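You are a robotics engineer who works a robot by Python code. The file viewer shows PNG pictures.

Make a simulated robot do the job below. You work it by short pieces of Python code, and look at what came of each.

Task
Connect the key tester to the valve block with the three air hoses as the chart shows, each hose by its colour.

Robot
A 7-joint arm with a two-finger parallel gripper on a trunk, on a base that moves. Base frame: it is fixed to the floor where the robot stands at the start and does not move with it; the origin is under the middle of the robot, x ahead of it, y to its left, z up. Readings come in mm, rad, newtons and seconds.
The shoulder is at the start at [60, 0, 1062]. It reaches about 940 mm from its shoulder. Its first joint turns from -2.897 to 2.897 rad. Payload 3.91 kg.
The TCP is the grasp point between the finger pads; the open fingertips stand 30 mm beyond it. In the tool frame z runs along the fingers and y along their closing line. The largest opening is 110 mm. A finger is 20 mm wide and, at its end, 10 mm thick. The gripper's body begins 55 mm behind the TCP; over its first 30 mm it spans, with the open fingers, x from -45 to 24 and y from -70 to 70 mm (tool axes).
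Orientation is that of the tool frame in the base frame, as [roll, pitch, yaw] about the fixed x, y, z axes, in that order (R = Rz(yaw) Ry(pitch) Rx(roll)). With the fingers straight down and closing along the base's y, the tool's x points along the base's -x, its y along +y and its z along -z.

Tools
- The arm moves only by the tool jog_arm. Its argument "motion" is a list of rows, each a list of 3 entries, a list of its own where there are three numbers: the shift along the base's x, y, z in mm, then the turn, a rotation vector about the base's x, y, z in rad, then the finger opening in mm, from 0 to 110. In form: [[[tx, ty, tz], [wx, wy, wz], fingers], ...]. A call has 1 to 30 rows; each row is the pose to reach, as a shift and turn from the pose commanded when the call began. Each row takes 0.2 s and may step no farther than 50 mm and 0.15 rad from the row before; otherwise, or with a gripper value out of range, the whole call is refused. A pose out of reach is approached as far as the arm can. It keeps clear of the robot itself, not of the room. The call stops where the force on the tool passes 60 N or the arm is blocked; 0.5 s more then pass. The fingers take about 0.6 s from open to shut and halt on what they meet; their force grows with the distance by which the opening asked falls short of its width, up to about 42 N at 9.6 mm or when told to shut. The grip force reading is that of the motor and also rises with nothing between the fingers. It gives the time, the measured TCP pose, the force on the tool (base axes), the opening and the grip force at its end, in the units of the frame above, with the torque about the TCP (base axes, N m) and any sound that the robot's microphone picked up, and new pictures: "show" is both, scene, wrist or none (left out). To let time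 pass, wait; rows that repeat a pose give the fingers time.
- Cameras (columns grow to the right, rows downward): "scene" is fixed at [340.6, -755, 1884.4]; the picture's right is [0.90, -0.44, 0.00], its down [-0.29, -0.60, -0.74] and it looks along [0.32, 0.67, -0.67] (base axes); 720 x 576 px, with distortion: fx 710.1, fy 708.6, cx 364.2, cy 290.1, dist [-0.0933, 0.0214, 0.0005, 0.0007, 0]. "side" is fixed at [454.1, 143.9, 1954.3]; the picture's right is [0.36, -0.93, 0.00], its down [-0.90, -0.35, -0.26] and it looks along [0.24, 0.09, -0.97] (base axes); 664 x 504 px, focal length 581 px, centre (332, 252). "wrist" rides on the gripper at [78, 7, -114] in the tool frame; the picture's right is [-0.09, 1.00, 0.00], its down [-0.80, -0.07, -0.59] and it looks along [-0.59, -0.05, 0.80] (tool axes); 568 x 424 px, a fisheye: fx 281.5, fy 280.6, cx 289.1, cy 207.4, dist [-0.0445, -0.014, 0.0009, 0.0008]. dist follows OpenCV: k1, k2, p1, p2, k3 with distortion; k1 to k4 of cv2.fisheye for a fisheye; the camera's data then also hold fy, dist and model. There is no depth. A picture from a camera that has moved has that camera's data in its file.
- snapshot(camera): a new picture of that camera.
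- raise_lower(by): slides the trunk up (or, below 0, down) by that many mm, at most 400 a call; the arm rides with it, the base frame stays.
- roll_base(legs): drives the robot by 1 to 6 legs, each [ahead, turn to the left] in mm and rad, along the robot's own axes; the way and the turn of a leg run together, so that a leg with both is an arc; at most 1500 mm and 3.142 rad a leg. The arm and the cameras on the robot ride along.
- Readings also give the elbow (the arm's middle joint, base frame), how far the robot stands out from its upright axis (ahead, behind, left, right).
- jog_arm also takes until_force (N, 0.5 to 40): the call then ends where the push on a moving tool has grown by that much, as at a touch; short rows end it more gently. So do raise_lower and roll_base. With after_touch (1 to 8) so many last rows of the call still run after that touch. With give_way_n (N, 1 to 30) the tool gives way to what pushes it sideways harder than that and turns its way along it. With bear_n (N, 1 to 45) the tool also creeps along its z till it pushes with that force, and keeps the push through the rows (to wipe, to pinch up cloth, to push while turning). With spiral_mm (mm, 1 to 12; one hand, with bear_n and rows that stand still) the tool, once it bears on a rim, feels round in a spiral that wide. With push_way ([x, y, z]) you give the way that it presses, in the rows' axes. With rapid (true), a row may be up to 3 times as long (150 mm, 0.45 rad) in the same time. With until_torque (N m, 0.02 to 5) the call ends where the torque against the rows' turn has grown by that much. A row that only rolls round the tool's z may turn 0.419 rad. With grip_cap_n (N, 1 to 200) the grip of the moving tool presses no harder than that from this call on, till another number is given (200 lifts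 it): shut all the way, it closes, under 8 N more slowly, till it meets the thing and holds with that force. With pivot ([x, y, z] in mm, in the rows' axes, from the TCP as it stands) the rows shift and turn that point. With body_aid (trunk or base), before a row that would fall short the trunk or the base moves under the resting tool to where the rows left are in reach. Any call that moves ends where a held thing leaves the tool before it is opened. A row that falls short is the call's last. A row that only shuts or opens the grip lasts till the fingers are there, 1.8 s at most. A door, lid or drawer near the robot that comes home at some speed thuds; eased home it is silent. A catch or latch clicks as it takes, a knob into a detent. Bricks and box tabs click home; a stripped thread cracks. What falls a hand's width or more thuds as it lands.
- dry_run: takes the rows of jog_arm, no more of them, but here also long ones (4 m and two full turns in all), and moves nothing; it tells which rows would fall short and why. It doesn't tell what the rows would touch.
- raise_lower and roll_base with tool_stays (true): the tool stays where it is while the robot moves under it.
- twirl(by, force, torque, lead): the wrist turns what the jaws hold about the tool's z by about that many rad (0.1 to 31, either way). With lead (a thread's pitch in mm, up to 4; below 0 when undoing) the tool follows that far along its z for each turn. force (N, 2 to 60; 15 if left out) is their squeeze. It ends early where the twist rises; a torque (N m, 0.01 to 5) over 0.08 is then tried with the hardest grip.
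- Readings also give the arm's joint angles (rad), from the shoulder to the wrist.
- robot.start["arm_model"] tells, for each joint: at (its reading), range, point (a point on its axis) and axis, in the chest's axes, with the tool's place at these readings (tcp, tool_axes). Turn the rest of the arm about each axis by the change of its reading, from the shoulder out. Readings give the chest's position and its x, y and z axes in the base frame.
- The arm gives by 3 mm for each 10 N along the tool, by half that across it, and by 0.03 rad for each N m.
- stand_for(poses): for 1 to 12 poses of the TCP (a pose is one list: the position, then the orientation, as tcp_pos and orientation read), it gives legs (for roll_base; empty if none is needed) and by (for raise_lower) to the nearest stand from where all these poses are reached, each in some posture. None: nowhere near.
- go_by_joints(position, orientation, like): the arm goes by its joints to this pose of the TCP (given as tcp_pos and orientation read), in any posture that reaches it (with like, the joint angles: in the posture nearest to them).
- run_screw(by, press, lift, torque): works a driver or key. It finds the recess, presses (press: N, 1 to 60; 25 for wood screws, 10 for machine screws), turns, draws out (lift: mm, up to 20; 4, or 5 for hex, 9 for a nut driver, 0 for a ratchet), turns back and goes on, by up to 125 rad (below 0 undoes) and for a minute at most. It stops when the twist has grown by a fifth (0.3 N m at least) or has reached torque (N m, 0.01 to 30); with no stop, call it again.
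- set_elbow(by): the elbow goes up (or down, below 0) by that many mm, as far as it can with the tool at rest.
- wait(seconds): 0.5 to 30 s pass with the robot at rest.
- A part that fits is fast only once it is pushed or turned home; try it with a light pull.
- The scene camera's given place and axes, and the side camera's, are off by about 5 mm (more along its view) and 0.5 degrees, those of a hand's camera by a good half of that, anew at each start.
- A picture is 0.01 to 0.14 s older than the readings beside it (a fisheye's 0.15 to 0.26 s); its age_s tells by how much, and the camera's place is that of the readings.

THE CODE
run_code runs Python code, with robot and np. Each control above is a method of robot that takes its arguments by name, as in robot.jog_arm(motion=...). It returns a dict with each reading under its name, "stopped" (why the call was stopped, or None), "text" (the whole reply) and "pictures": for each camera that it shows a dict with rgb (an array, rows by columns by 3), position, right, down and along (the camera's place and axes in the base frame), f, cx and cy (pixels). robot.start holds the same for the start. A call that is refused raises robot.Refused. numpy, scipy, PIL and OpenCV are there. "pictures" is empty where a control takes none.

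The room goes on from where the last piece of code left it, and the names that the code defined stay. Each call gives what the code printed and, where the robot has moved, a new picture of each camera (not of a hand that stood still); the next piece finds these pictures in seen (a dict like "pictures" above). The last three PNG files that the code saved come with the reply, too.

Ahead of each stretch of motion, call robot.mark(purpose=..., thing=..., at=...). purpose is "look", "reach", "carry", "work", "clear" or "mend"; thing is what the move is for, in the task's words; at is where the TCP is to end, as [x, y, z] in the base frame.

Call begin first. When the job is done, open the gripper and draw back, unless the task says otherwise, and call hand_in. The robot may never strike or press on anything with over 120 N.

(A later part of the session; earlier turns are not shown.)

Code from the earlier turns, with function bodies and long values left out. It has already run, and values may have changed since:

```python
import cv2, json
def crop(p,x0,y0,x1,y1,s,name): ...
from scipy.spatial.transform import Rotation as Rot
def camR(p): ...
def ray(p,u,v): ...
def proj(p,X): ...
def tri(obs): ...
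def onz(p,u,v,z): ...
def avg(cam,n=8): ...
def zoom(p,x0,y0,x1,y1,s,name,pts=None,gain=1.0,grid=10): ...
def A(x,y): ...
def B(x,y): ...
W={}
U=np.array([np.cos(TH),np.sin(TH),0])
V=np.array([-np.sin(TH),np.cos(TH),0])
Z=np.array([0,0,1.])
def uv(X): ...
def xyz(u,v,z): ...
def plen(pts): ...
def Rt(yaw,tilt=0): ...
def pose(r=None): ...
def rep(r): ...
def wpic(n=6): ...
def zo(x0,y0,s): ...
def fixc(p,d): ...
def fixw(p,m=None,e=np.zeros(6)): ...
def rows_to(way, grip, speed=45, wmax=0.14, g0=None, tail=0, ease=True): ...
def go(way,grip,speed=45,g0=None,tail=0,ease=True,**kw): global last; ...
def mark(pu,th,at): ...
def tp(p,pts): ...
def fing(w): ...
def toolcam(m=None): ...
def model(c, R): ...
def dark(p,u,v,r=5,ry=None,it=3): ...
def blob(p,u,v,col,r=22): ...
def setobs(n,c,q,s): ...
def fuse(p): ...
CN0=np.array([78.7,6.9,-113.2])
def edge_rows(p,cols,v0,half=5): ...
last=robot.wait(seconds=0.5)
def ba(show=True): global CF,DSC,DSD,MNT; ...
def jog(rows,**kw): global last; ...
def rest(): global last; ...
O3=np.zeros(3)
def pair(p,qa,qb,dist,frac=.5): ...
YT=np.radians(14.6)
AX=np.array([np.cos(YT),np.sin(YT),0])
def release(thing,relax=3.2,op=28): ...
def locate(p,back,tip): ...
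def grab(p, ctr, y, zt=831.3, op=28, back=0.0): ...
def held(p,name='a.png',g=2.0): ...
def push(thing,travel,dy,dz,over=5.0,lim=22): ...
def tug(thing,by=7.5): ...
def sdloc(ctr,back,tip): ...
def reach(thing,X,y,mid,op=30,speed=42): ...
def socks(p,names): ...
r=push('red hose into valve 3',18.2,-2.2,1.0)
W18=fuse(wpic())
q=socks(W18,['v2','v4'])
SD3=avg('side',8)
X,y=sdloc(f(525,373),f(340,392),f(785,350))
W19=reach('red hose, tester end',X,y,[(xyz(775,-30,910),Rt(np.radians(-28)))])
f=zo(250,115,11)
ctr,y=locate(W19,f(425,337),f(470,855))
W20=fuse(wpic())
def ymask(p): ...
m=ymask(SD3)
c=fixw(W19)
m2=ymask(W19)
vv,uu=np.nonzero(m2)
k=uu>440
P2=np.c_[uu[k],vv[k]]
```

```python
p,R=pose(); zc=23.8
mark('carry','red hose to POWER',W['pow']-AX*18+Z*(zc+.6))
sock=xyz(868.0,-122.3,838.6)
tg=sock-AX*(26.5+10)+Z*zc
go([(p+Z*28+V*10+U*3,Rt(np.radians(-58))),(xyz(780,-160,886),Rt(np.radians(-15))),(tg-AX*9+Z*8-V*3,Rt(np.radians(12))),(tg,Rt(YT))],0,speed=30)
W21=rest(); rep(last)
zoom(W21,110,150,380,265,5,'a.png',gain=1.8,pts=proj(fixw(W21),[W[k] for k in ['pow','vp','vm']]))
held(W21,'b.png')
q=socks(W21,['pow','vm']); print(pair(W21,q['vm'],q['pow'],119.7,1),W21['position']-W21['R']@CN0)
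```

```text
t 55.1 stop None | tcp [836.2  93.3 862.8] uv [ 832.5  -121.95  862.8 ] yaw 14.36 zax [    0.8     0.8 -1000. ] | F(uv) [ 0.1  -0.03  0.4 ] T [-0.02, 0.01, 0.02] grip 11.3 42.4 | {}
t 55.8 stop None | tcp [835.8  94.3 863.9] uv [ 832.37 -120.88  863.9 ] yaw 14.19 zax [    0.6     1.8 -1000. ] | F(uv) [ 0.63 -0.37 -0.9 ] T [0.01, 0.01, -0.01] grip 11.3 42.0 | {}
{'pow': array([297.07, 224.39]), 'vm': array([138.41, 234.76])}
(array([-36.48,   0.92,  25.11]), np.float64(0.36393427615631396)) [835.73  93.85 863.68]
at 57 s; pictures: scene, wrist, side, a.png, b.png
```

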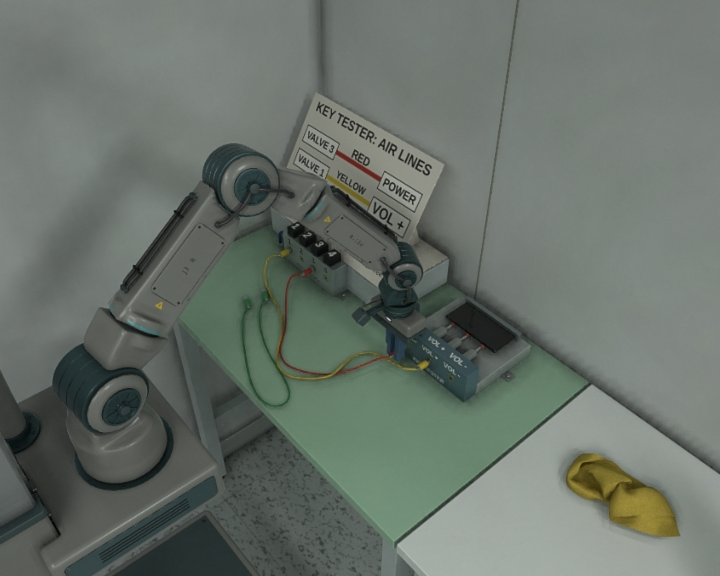

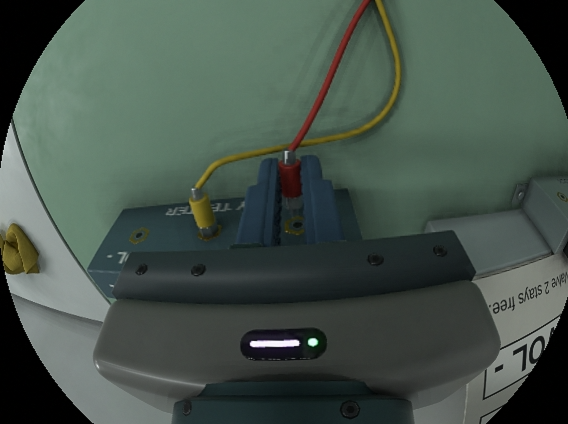

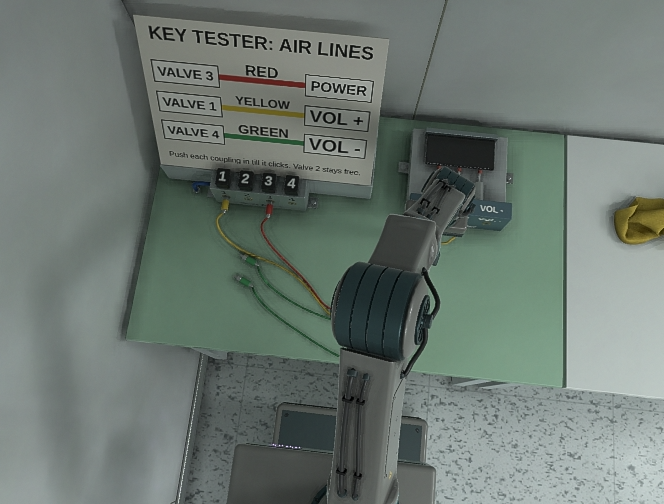

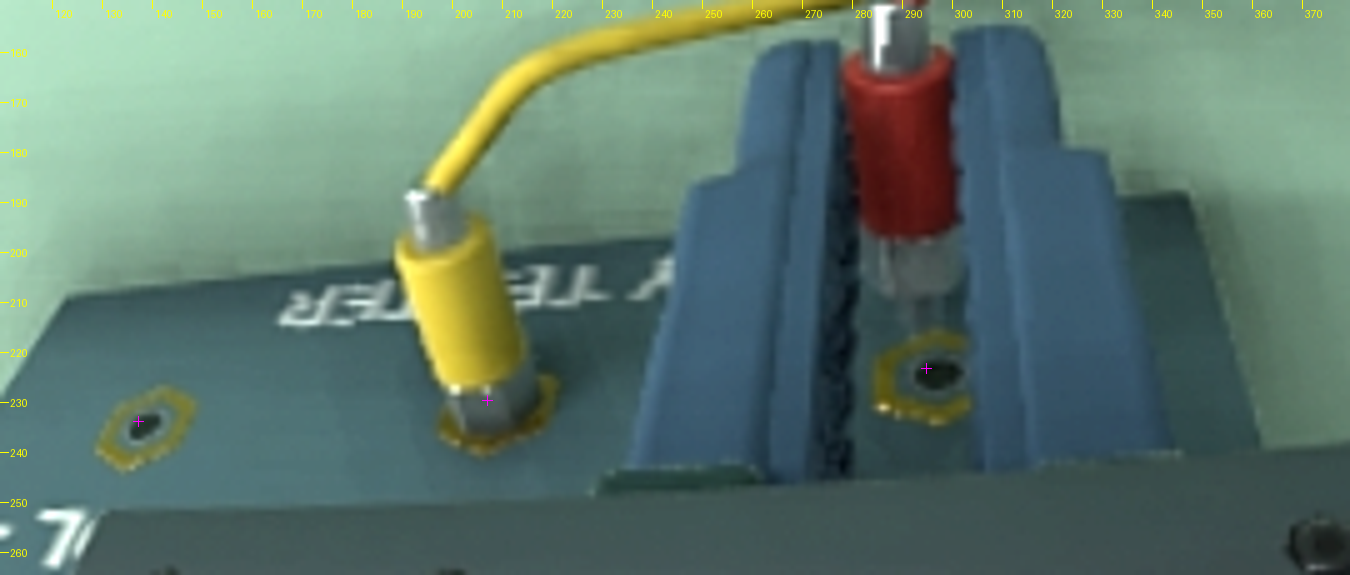

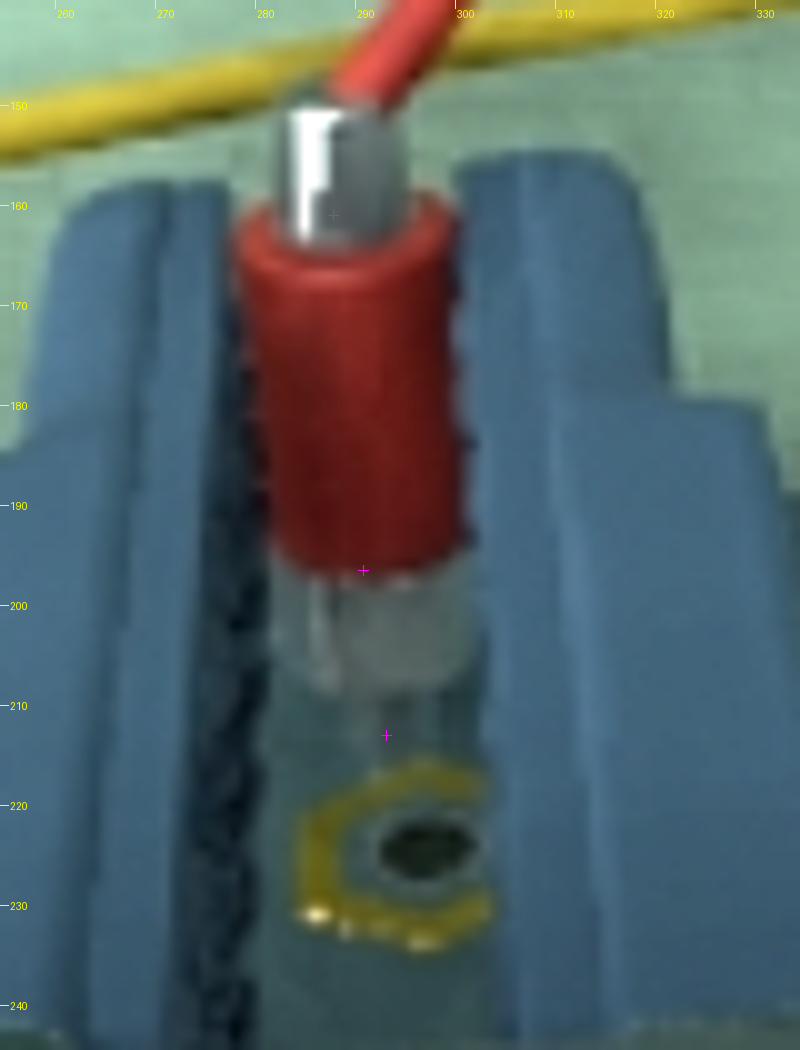

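```python
r=push('red hose into POWER',18.2,1.1,-0.9)
if r.get('heard') and r['stopped'] is None: tug('red hose at POWER',8)
W22=fuse(wpic()); held(W22)
SD4=avg('side',8); SC4=avg('scene',8)
zoom(SD4,205,225,325,315,11,'b.png',gain=1.5)
zoom(SC4,230,255,380,420,7,'c.png',gain=1.5)
```

```text
t 59.1 stop None | tcp [851.5  97.9 863.5] uv [ 848.47 -121.38  863.5 ] yaw 14.13 zax [   -6.6    -2.3 -1000. ] | F(uv) [-8.35 -0.29  3.1 ] T [-0.04, 0.07, -0.01] grip 11.3 42.1 | {'heard': 'snap'}
went 16.100483666242205 of 18.2
t 59.8 stop None | tcp [851.3  97.8 863.1] uv [ 848.25 -121.43  863.1 ] yaw 14.53 zax [    8.9     1.7 -1000. ] | F(uv) [ 6.71  1.14 -1.7 ] T [0.08, -0.13, 0.07] grip 11.3 41.9 | {}
gave -0.21874876992075176
at 60 s; pictures: scene, wrist, side, a.png, b.png, c.png
```

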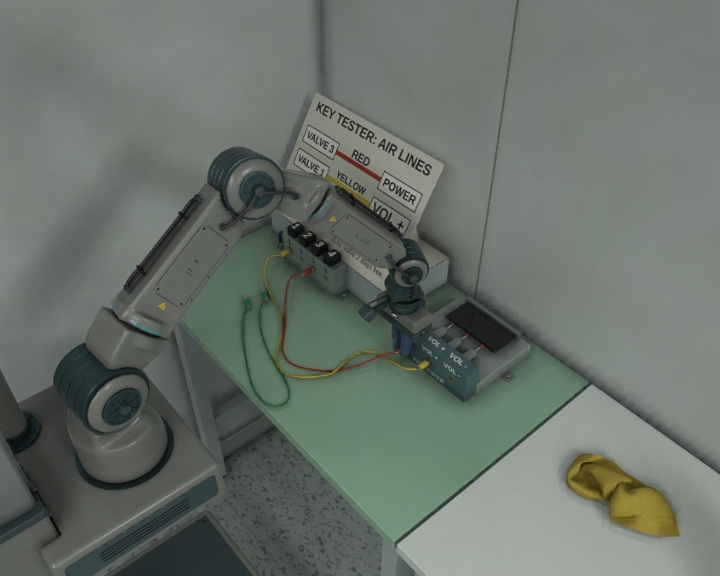

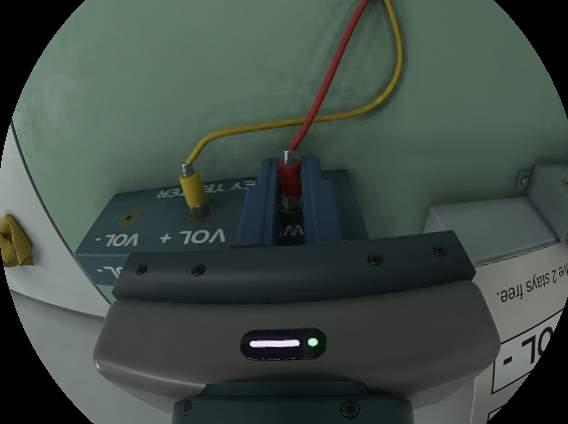

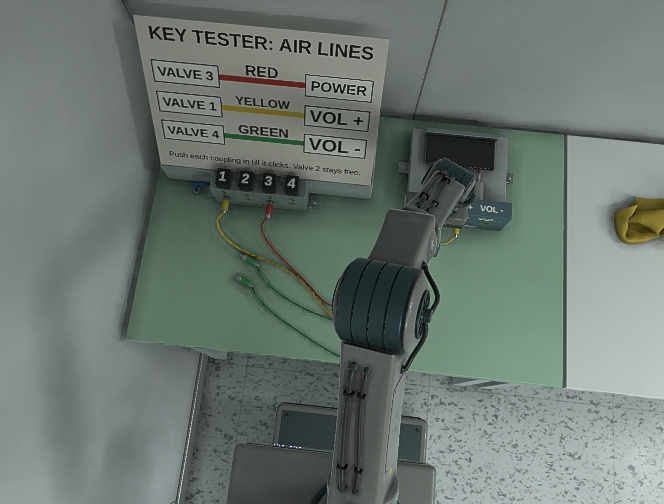

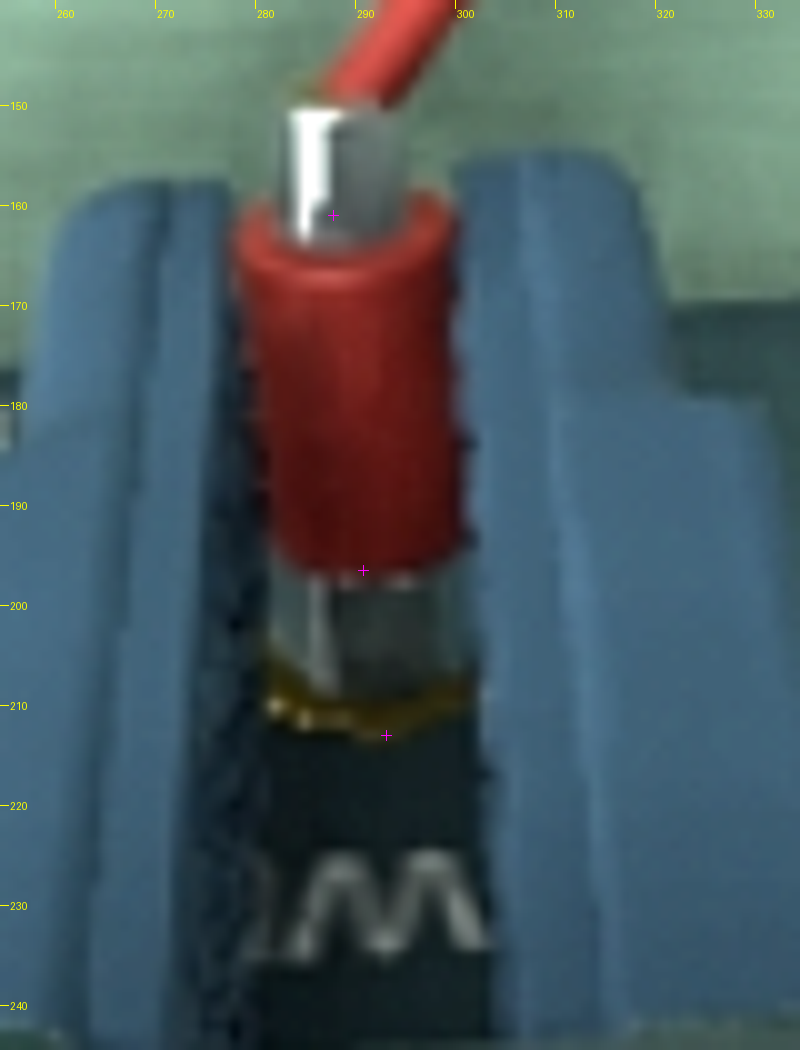

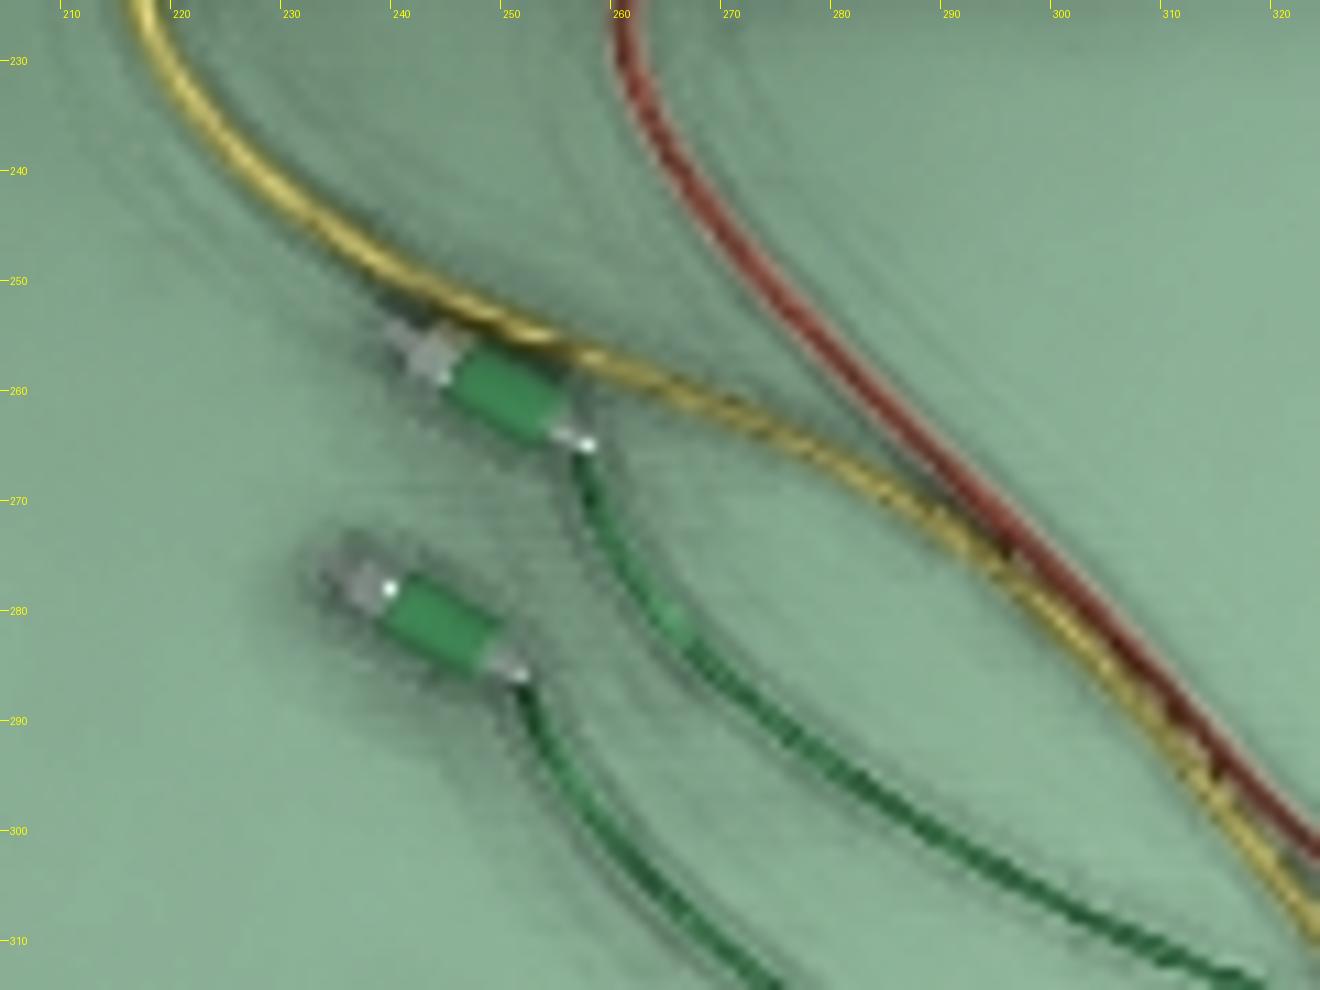

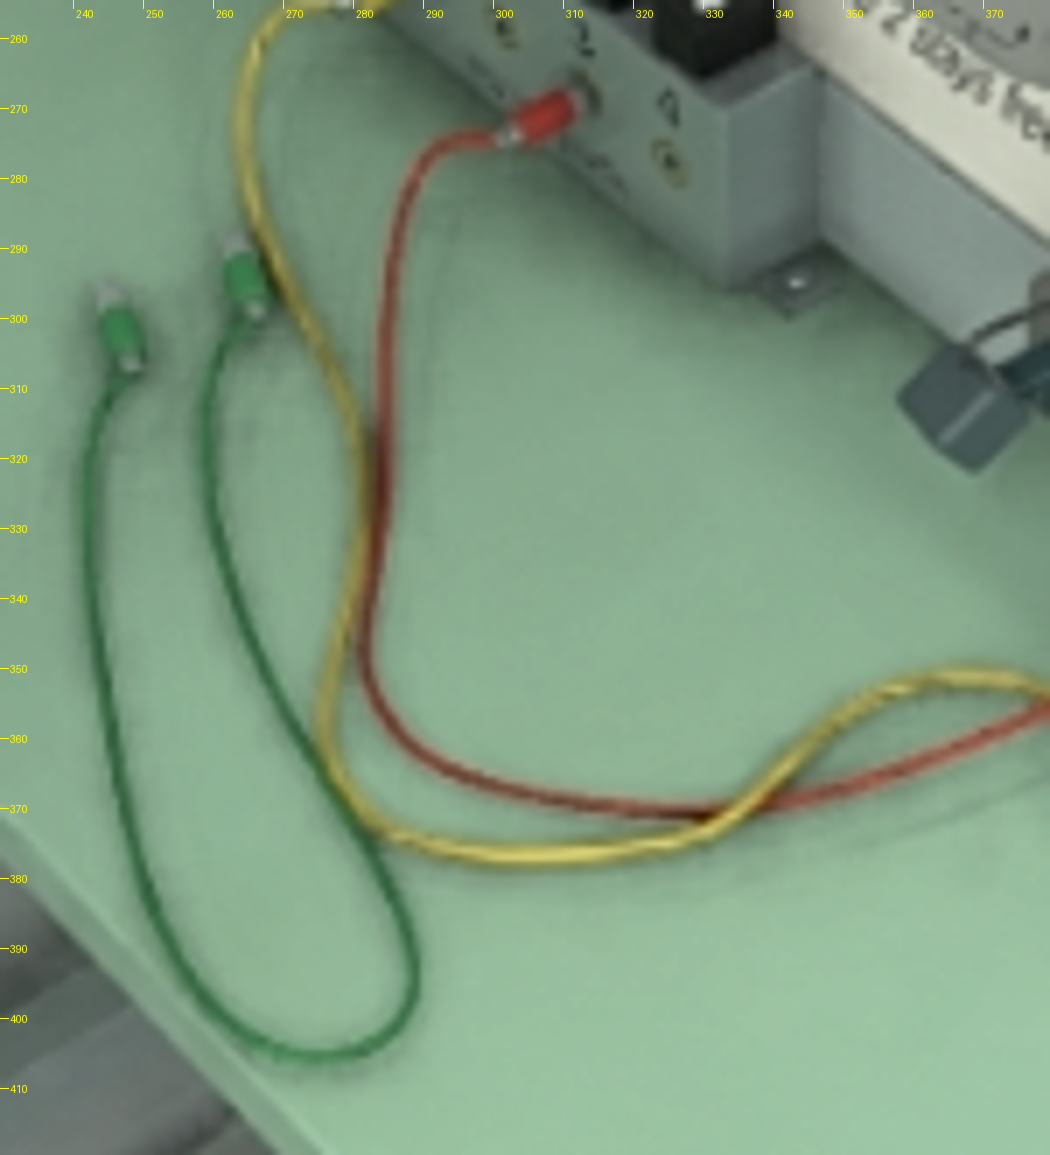

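```python
f=zo(205,225,11)
X,y=sdloc(f(505,396),f(590,445),f(385,325))
d=np.array([np.cos(y),np.sin(y),0]); l=np.cross(Z,d)
def loc(P): return np.array([-(P-X)@d,(P-X)@l])
print('yellow',[loc(onz(CF['SD'],*f(*q),804)).round(1) for q in [(380,265),(450,303),(530,335),(600,358),(680,392),(760,428),(840,468),(920,515)]])
print('green',[loc(onz(CF['SD'],*f(*q),803)).round(1) for q in [(583,470),(598,520),(630,580),(690,655),(780,725)]])
print('red',[loc(onz(CF['SD'],*f(*q),806)).round(1) for q in [(700,205),(790,315),(880,405),(970,495)]])
GX,Gy=X,y
release('red hose at POWER',relax=3.0)
mark('reach','green hose, tester end',[X[0],X[1],831])
tg=X-d*38+l*16; tg[2]=852
go([(xyz(765,60,905),Rt(np.radians(55))),(tg+[0,0,22]-V*10,Rt(y)),(tg,Rt(y))],32,speed=42)
W23=rest(); zoom(W23,190,90,400,255,6,'a.png',gain=1.7)
```

```text
[747.99 222.58 806.5 ] 80.21360997465247
yellow [array([-34.2,  -9.7]), array([-19.1, -10.2]), array([ -3. , -12.5]), array([ 10.6, -15.4]), array([ 26.8, -17.5]), array([ 43.2, -19.2]), array([ 59.9, -20.2]), array([ 77.3, -20.2])]
green [array([19.1,  4. ]), array([26.6, 10.6]), array([37.7, 17.2]), array([54.7, 23.5]), array([75.8, 26.1])]
red [array([ 11.3, -49.4]), array([ 37. , -39.9]), array([ 60.4, -33.8]), array([ 83.6, -27.7])]
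t 61.3 stop None | tcp [842.2  96.8 899.8] uv [ 839.2  -120.08  899.8 ] yaw 14.24 zax [   -6.     -0.9 -1000. ] | F(uv) [ 0.29 -0.49  0.2 ] T [0.03, 0.02, -0.01] grip 28.2 0.0 | {}
t 64.3 stop None | tcp [645.9 369.8 851.9] uv [718.6  193.79 851.9 ] yaw 80.13 zax [   -1.9     4.4 -1000. ] | F(uv) [1.14 0.42 0.5 ] T [0.01, -0.01, 0.02] grip 32.2 0.0 | {}
at 65 s; pictures: scene, wrist, side, a.png
```

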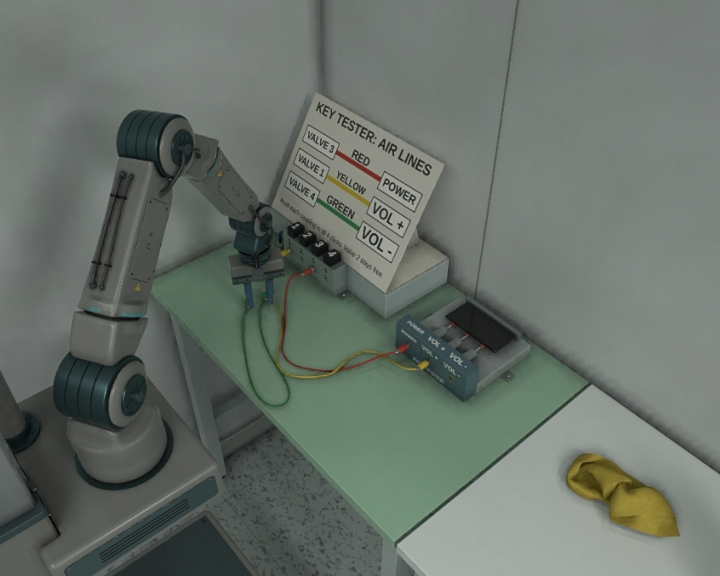

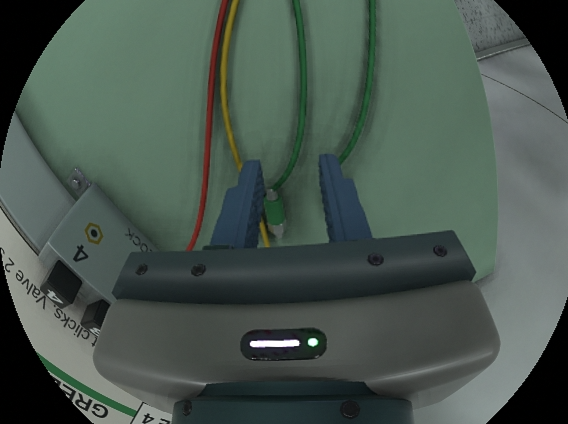

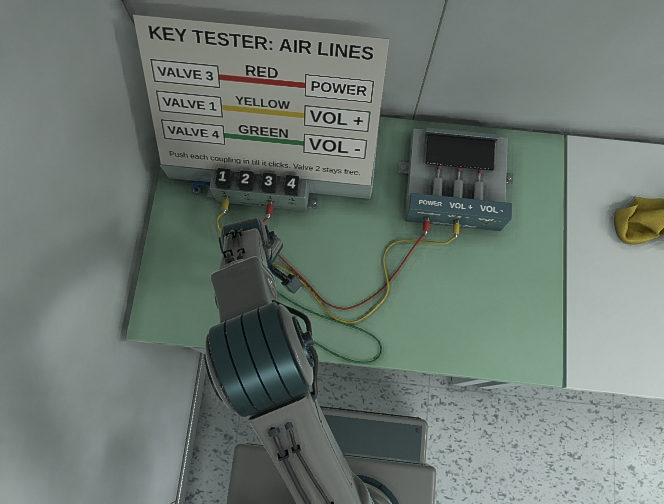

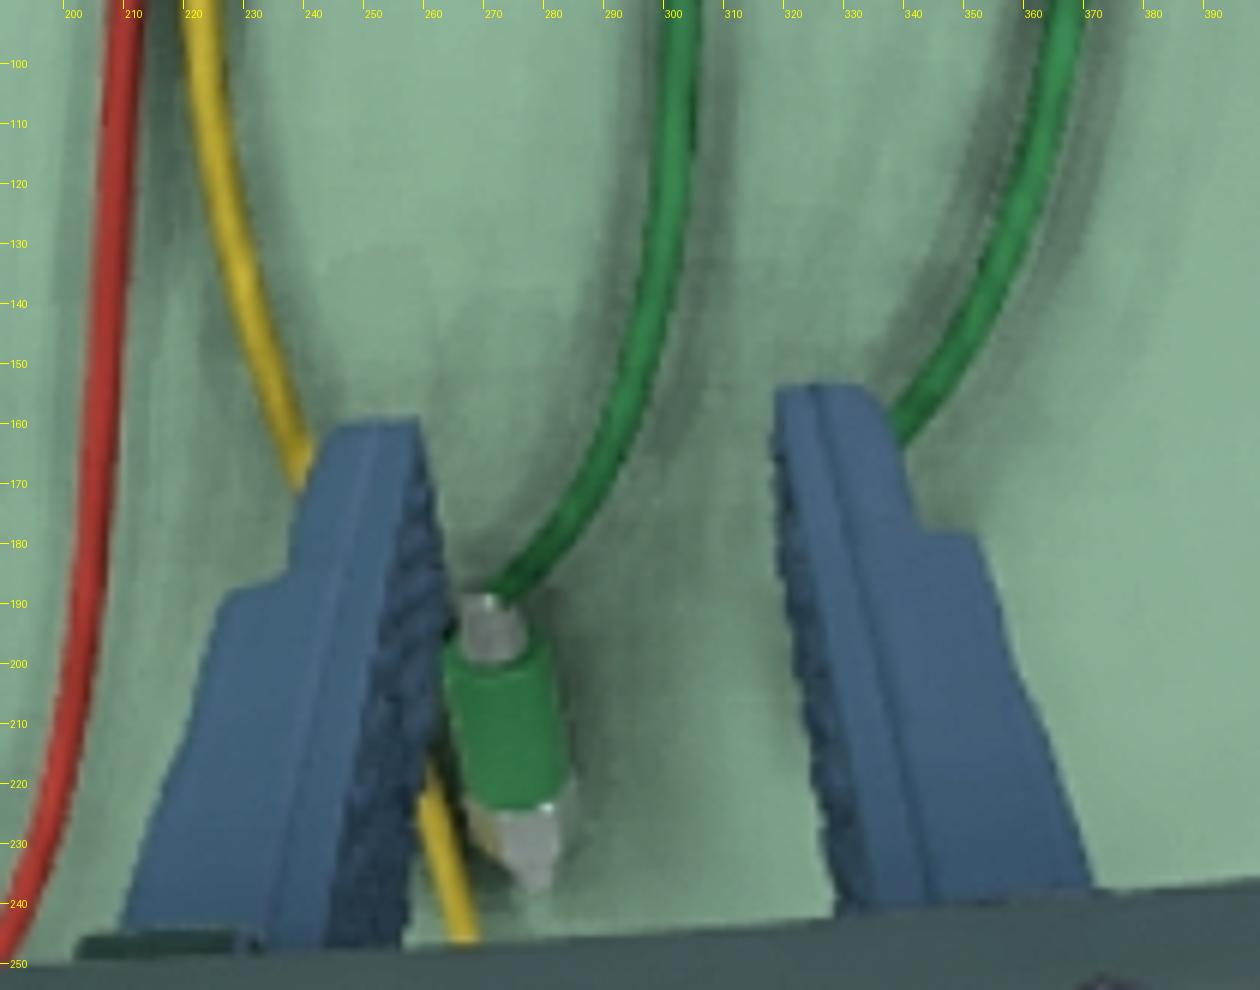

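```python
f=zo(190,90,6)
ctr,y=locate(W23,f(495,652),f(538,880))
X=ctr; d=np.array([np.cos(y),np.sin(y),0]); l=np.cross(Z,d); c=fixw(W23)
for z in(802,808):
    print(z,'yellow',[loc(onz(c,*f(*q),z)).round(1) for q in [(205,50),(222,200),(258,340),(300,465),(428,800),(462,935)]])
print('green',[loc(onz(c,*f(*q),804)).round(1) for q in [(505,592),(565,520),(618,420),(655,290),(680,100)]])
print('green2',[loc(onz(c,*f(*q),804)).round(1) for q in [(905,425),(960,340),(1020,210)]], 'g_near',loc(W['g_near']))
print('red',[loc(onz(c,*f(*q),810)).round(1) for q in [(115,200),(98,450),(75,700)]])
print('tcp',loc(W23['position']-W23['R']@CN0))
for col,q in [(0,(530,335)),(1,(600,358)),(2,(680,392))]:
    u_,v_=zo(205,225,11)(*q); zs=np.arange(798,830,.5); Xs=np.array([onz(CF['SD'],u_,v_,z) for z in zs]); pr=proj(CF['SC'],Xs)
    vv,uu=np.nonzero(ymask(SC4)); 
    g=SC4['rgb'].astype(float); s=cv2.remap((g[...,0]-g[...,2]).astype(np.float32),pr[:,0:1].astype(np.float32),pr[:,1:2].astype(np.float32),cv2.INTER_CUBIC)[:,0]
    print(zs[s.argmax()],loc(Xs[s.argmax()]))
```

```text
centre [747.64 221.93 806.5 ] yaw 81.29798194394921 len 35.64415612560428 tool [-37.59 -14.82  45.41]
802 yellow [array([ 82.6, -18.8]), array([ 66.2, -20.4]), array([ 49.7, -19.9]), array([ 34.1, -18.4]), array([-15.1, -12.6]), array([-39.2, -12.3])]
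808 yellow [array([ 83.8, -17.2]), array([ 68.1, -18.7]), array([ 52.3, -18.2]), array([ 37.1, -16.8]), array([-10.2, -11.2]), array([-33.4, -11. ])]
green [array([15.9,  2. ]), array([24.5,  9.9]), array([36.2, 17.1]), array([50.8, 22.5]), array([71.1, 27.1])]
green2 [array([32.4, 47.8]), array([42.1, 54. ]), array([56.5, 60.7])] g_near [10.77 42.29]
red [array([ 70.6, -28.9]), array([ 43.2, -37.9]), array([ 11.2, -50.2])]
tcp [37.25 15.91]
807.5 [ -2.55 -12.1 ]
806.5 [ 10.75 -14.88]
808.5 [ 27.44 -16.28]
at 65 s; pictures: none, as the robot has not moved
```

```python
here=W23['position']-W23['R']@CN0
w=Rot.from_matrix(Rt(y)@W23['R'].T).as_rotvec(); print(np.degrees(w))
def S_(x,yy,z): P=X-d*x+l*(yy+.5); P[2]=z; return P-here
rows=[(S_(37,13.5,844),w,28),(S_(37,13.5,835),w,28),(S_(37,13,831.8),w,28),(S_(33,7.5,831.8),w,32),(S_(22,3,831.8),w,32),(S_(10,.3,831.6),w,30),(S_(0,0,831.2),w,28)]
jog(rows)
W24=rest(); zoom(W24,220,120,360,250,8,'a.png',gain=1.9,pts=[(287.8,161),(293.2,213),(290.8,196.5)]); print(W24['position']-W24['R']@CN0)
```

```text
[-0.25 -0.11  1.16]
t 66.8 stop None | tcp [667.6 402.9 833. ] uv [747.99 220.3  833.  ] yaw 81.51 zax [    4.4    -1.7 -1000. ] | F(uv) [-0.5  -1.11  3.6 ] T [-0.03, -0.07, -0.04] grip 28.3 0.0 | {}
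[667.5  402.3  832.39]
at 67 s; pictures: scene, wrist, side, a.png
```

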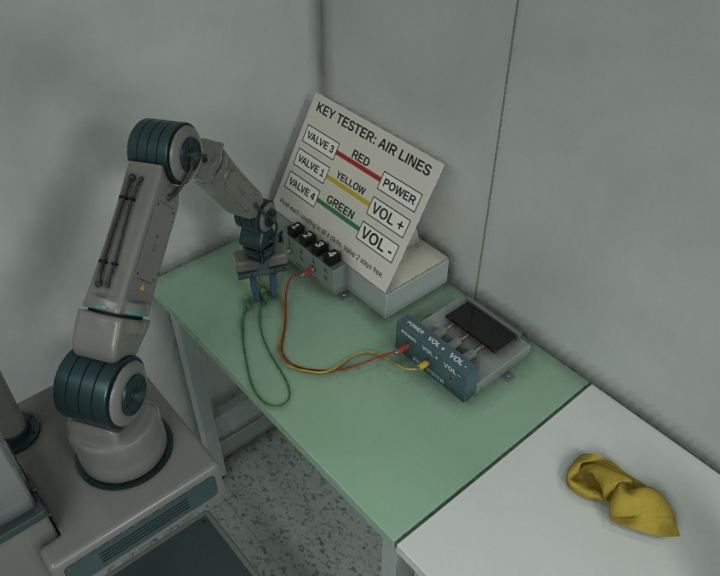

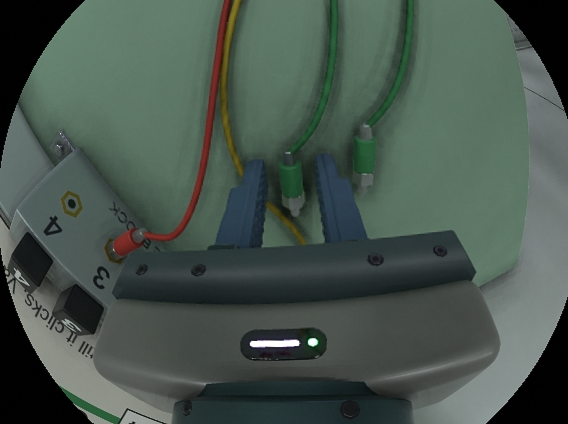

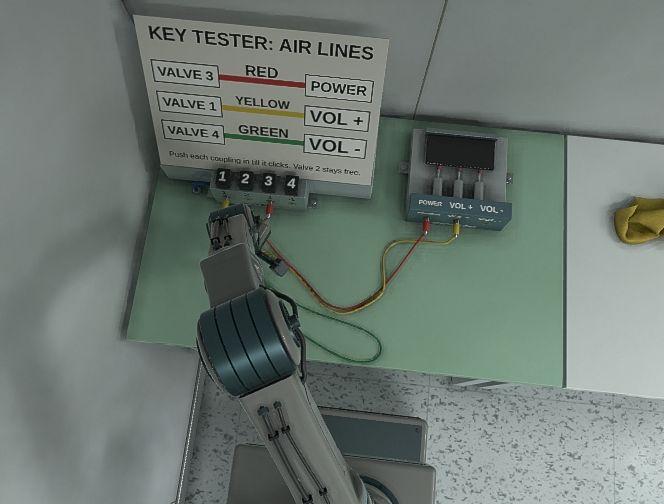

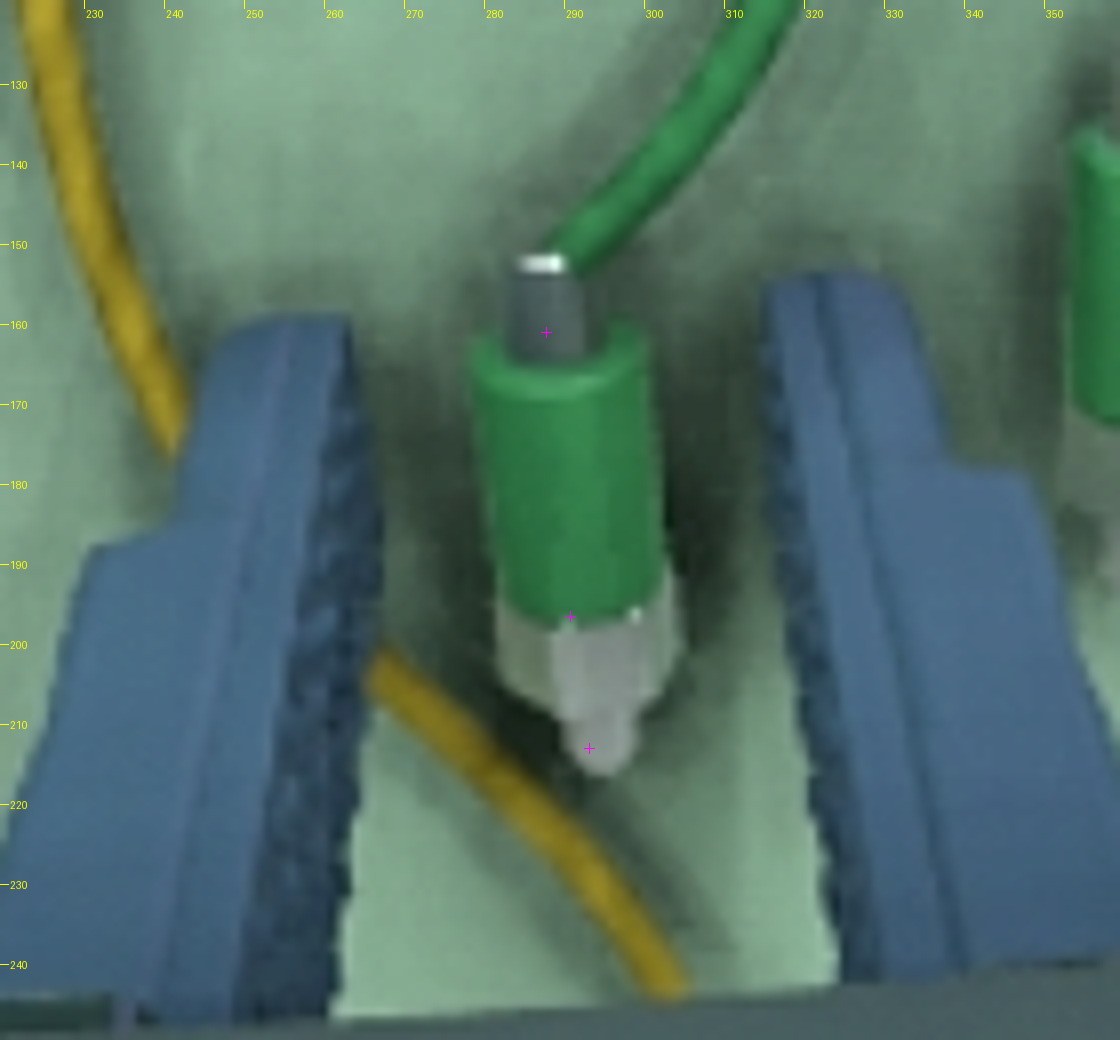

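```python
jog([(O3,O3,0)])
W25=rest(); rep(last); zoom(W25,220,120,360,250,8,'a.png',gain=1.9,pts=[(287.8,161),(293.2,213),(290.8,196.5)]); print(W25['position']-W25['R']@CN0)
```

```text
t 67.9 stop None | tcp [667.6 403.2 832.6] uv [748.06 220.59 832.6 ] yaw 81.57 zax [    7.4    -2.1 -1000. ] | F(uv) [-1.29 -0.18  2.5 ] T [0.05, 0.02, 0.01] grip 11.5 42.0 | {}
t 68.4 stop None | tcp [667.6 403.2 832.6] uv [748.06 220.59 832.6 ] yaw 81.57 zax [    7.7    -0.1 -1000. ] | F(uv) [0.27 0.65 1.8 ] T [0.03, 0.0, 0.0] grip 11.5 42.1 | {}
[667.47 402.61 832.02]
at 68 s; pictures: scene, wrist, side, a.png
```

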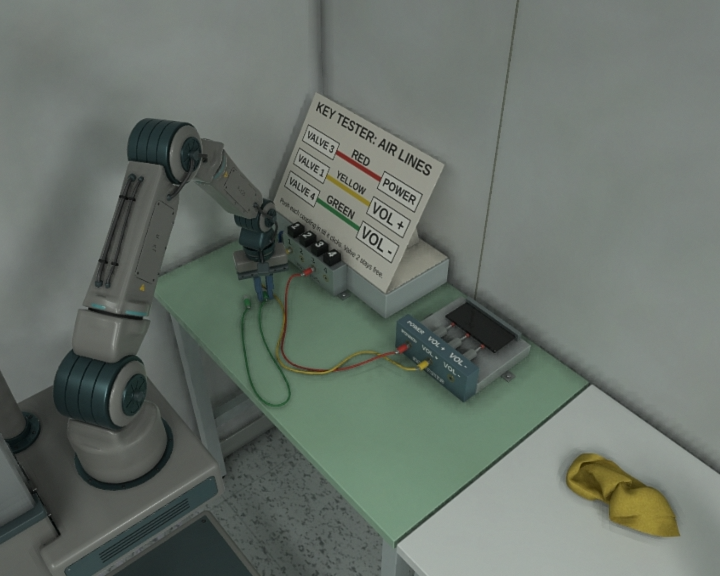

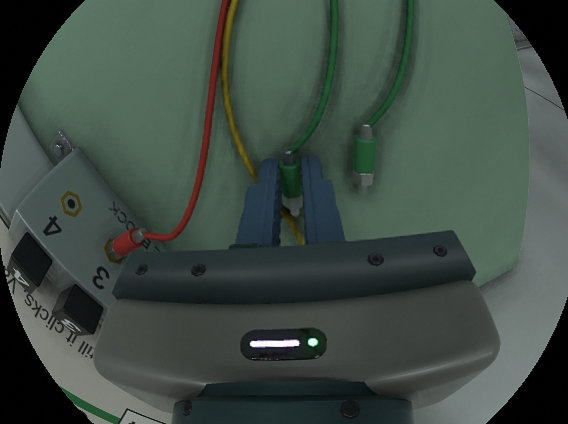

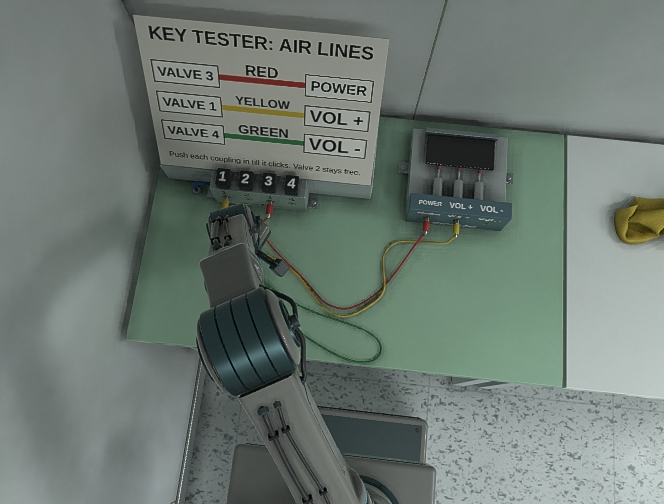

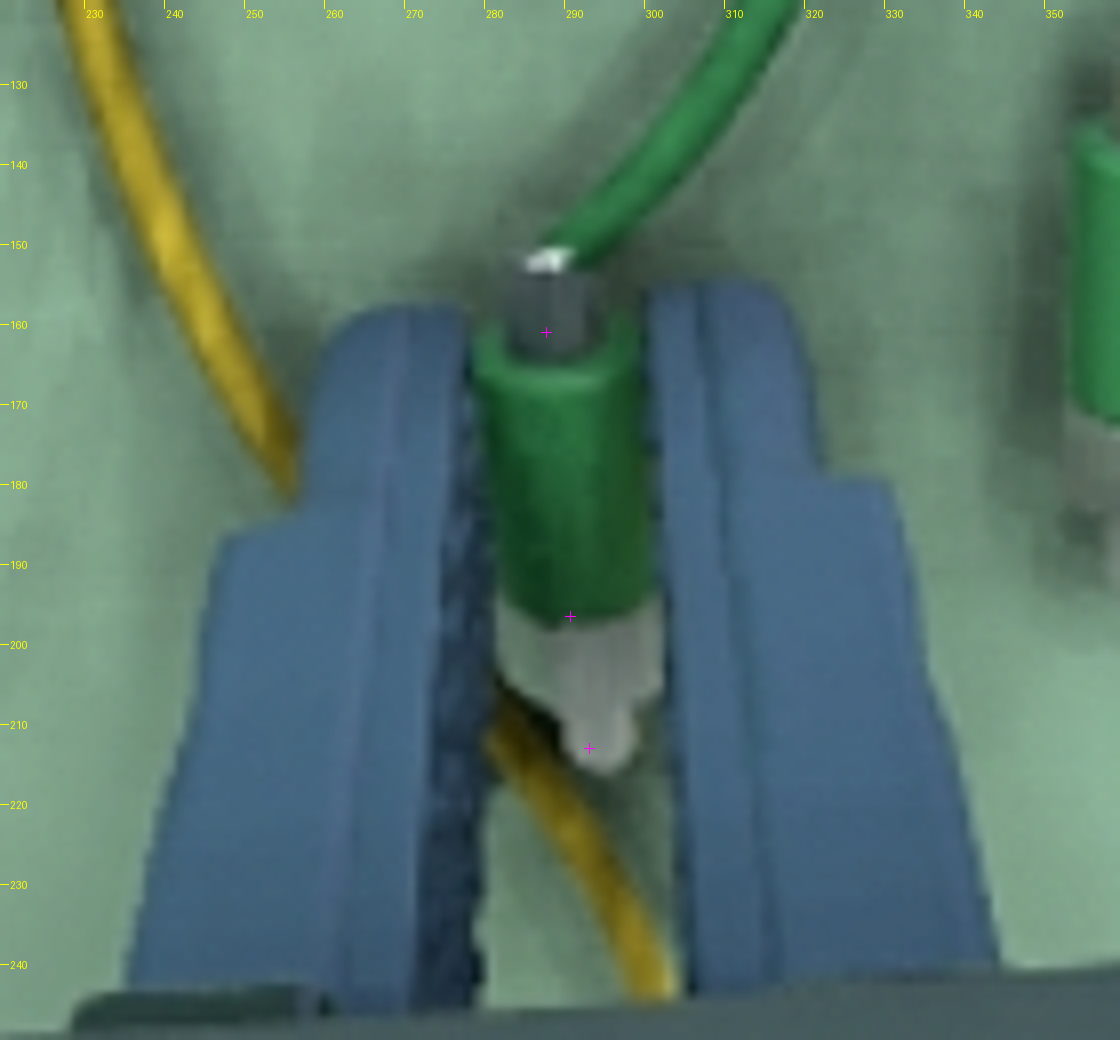

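```python
p,R=pose(); zc=25.8
mark('carry','green hose to VOL -',W['vm']-AX*20+Z*(zc+.6))
sock=xyz(867.8,-242.0,838.6)
tg=sock-AX*(28+10)+Z*zc
go([(p+Z*30-d*6,Rt(y-0.03)),(xyz(745,60,912),Rt(np.radians(55))),(xyz(785,-170,900),Rt(np.radians(24))),(tg-AX*10+Z*7+V*5,Rt(np.radians(15.5))),(tg,Rt(YT))],0,speed=36)
W26=rest(); rep(last)
zoom(W26,220,150,490,265,5,'a.png',gain=1.8,pts=proj(fixw(W26),[W[k] for k in ['pow','vp','vm']]))
held(W26,'b.png')
q=socks(W26,['vm']); print(W26['position']-W26['R']@CN0)
```

```text
t 72.6 stop None | tcp [862.5 -23.8 864.6] uv [ 828.23 -241.89  864.6 ] yaw 14.59 zax [    0.1    -0.6 -1000. ] | F(uv) [-0.03 -0.1  -0.3 ] T [0.01, 0.03, -0.02] grip 11.5 42.1 | {}
t 73.1 stop None | tcp [862.2 -23.7 864.6] uv [ 827.96 -241.71  864.6 ] yaw 14.7 zax [   -0.8    -0.8 -1000. ] | F(uv) [-0.66 -0.14 -0.9 ] T [-0.02, -0.02, -0.02] grip 11.5 42.5 | {}
{'vm': array([295.4 , 227.78])}
[862.89 -23.25 863.91]
at 73 s; pictures: scene, wrist, side, a.png, b.png
```

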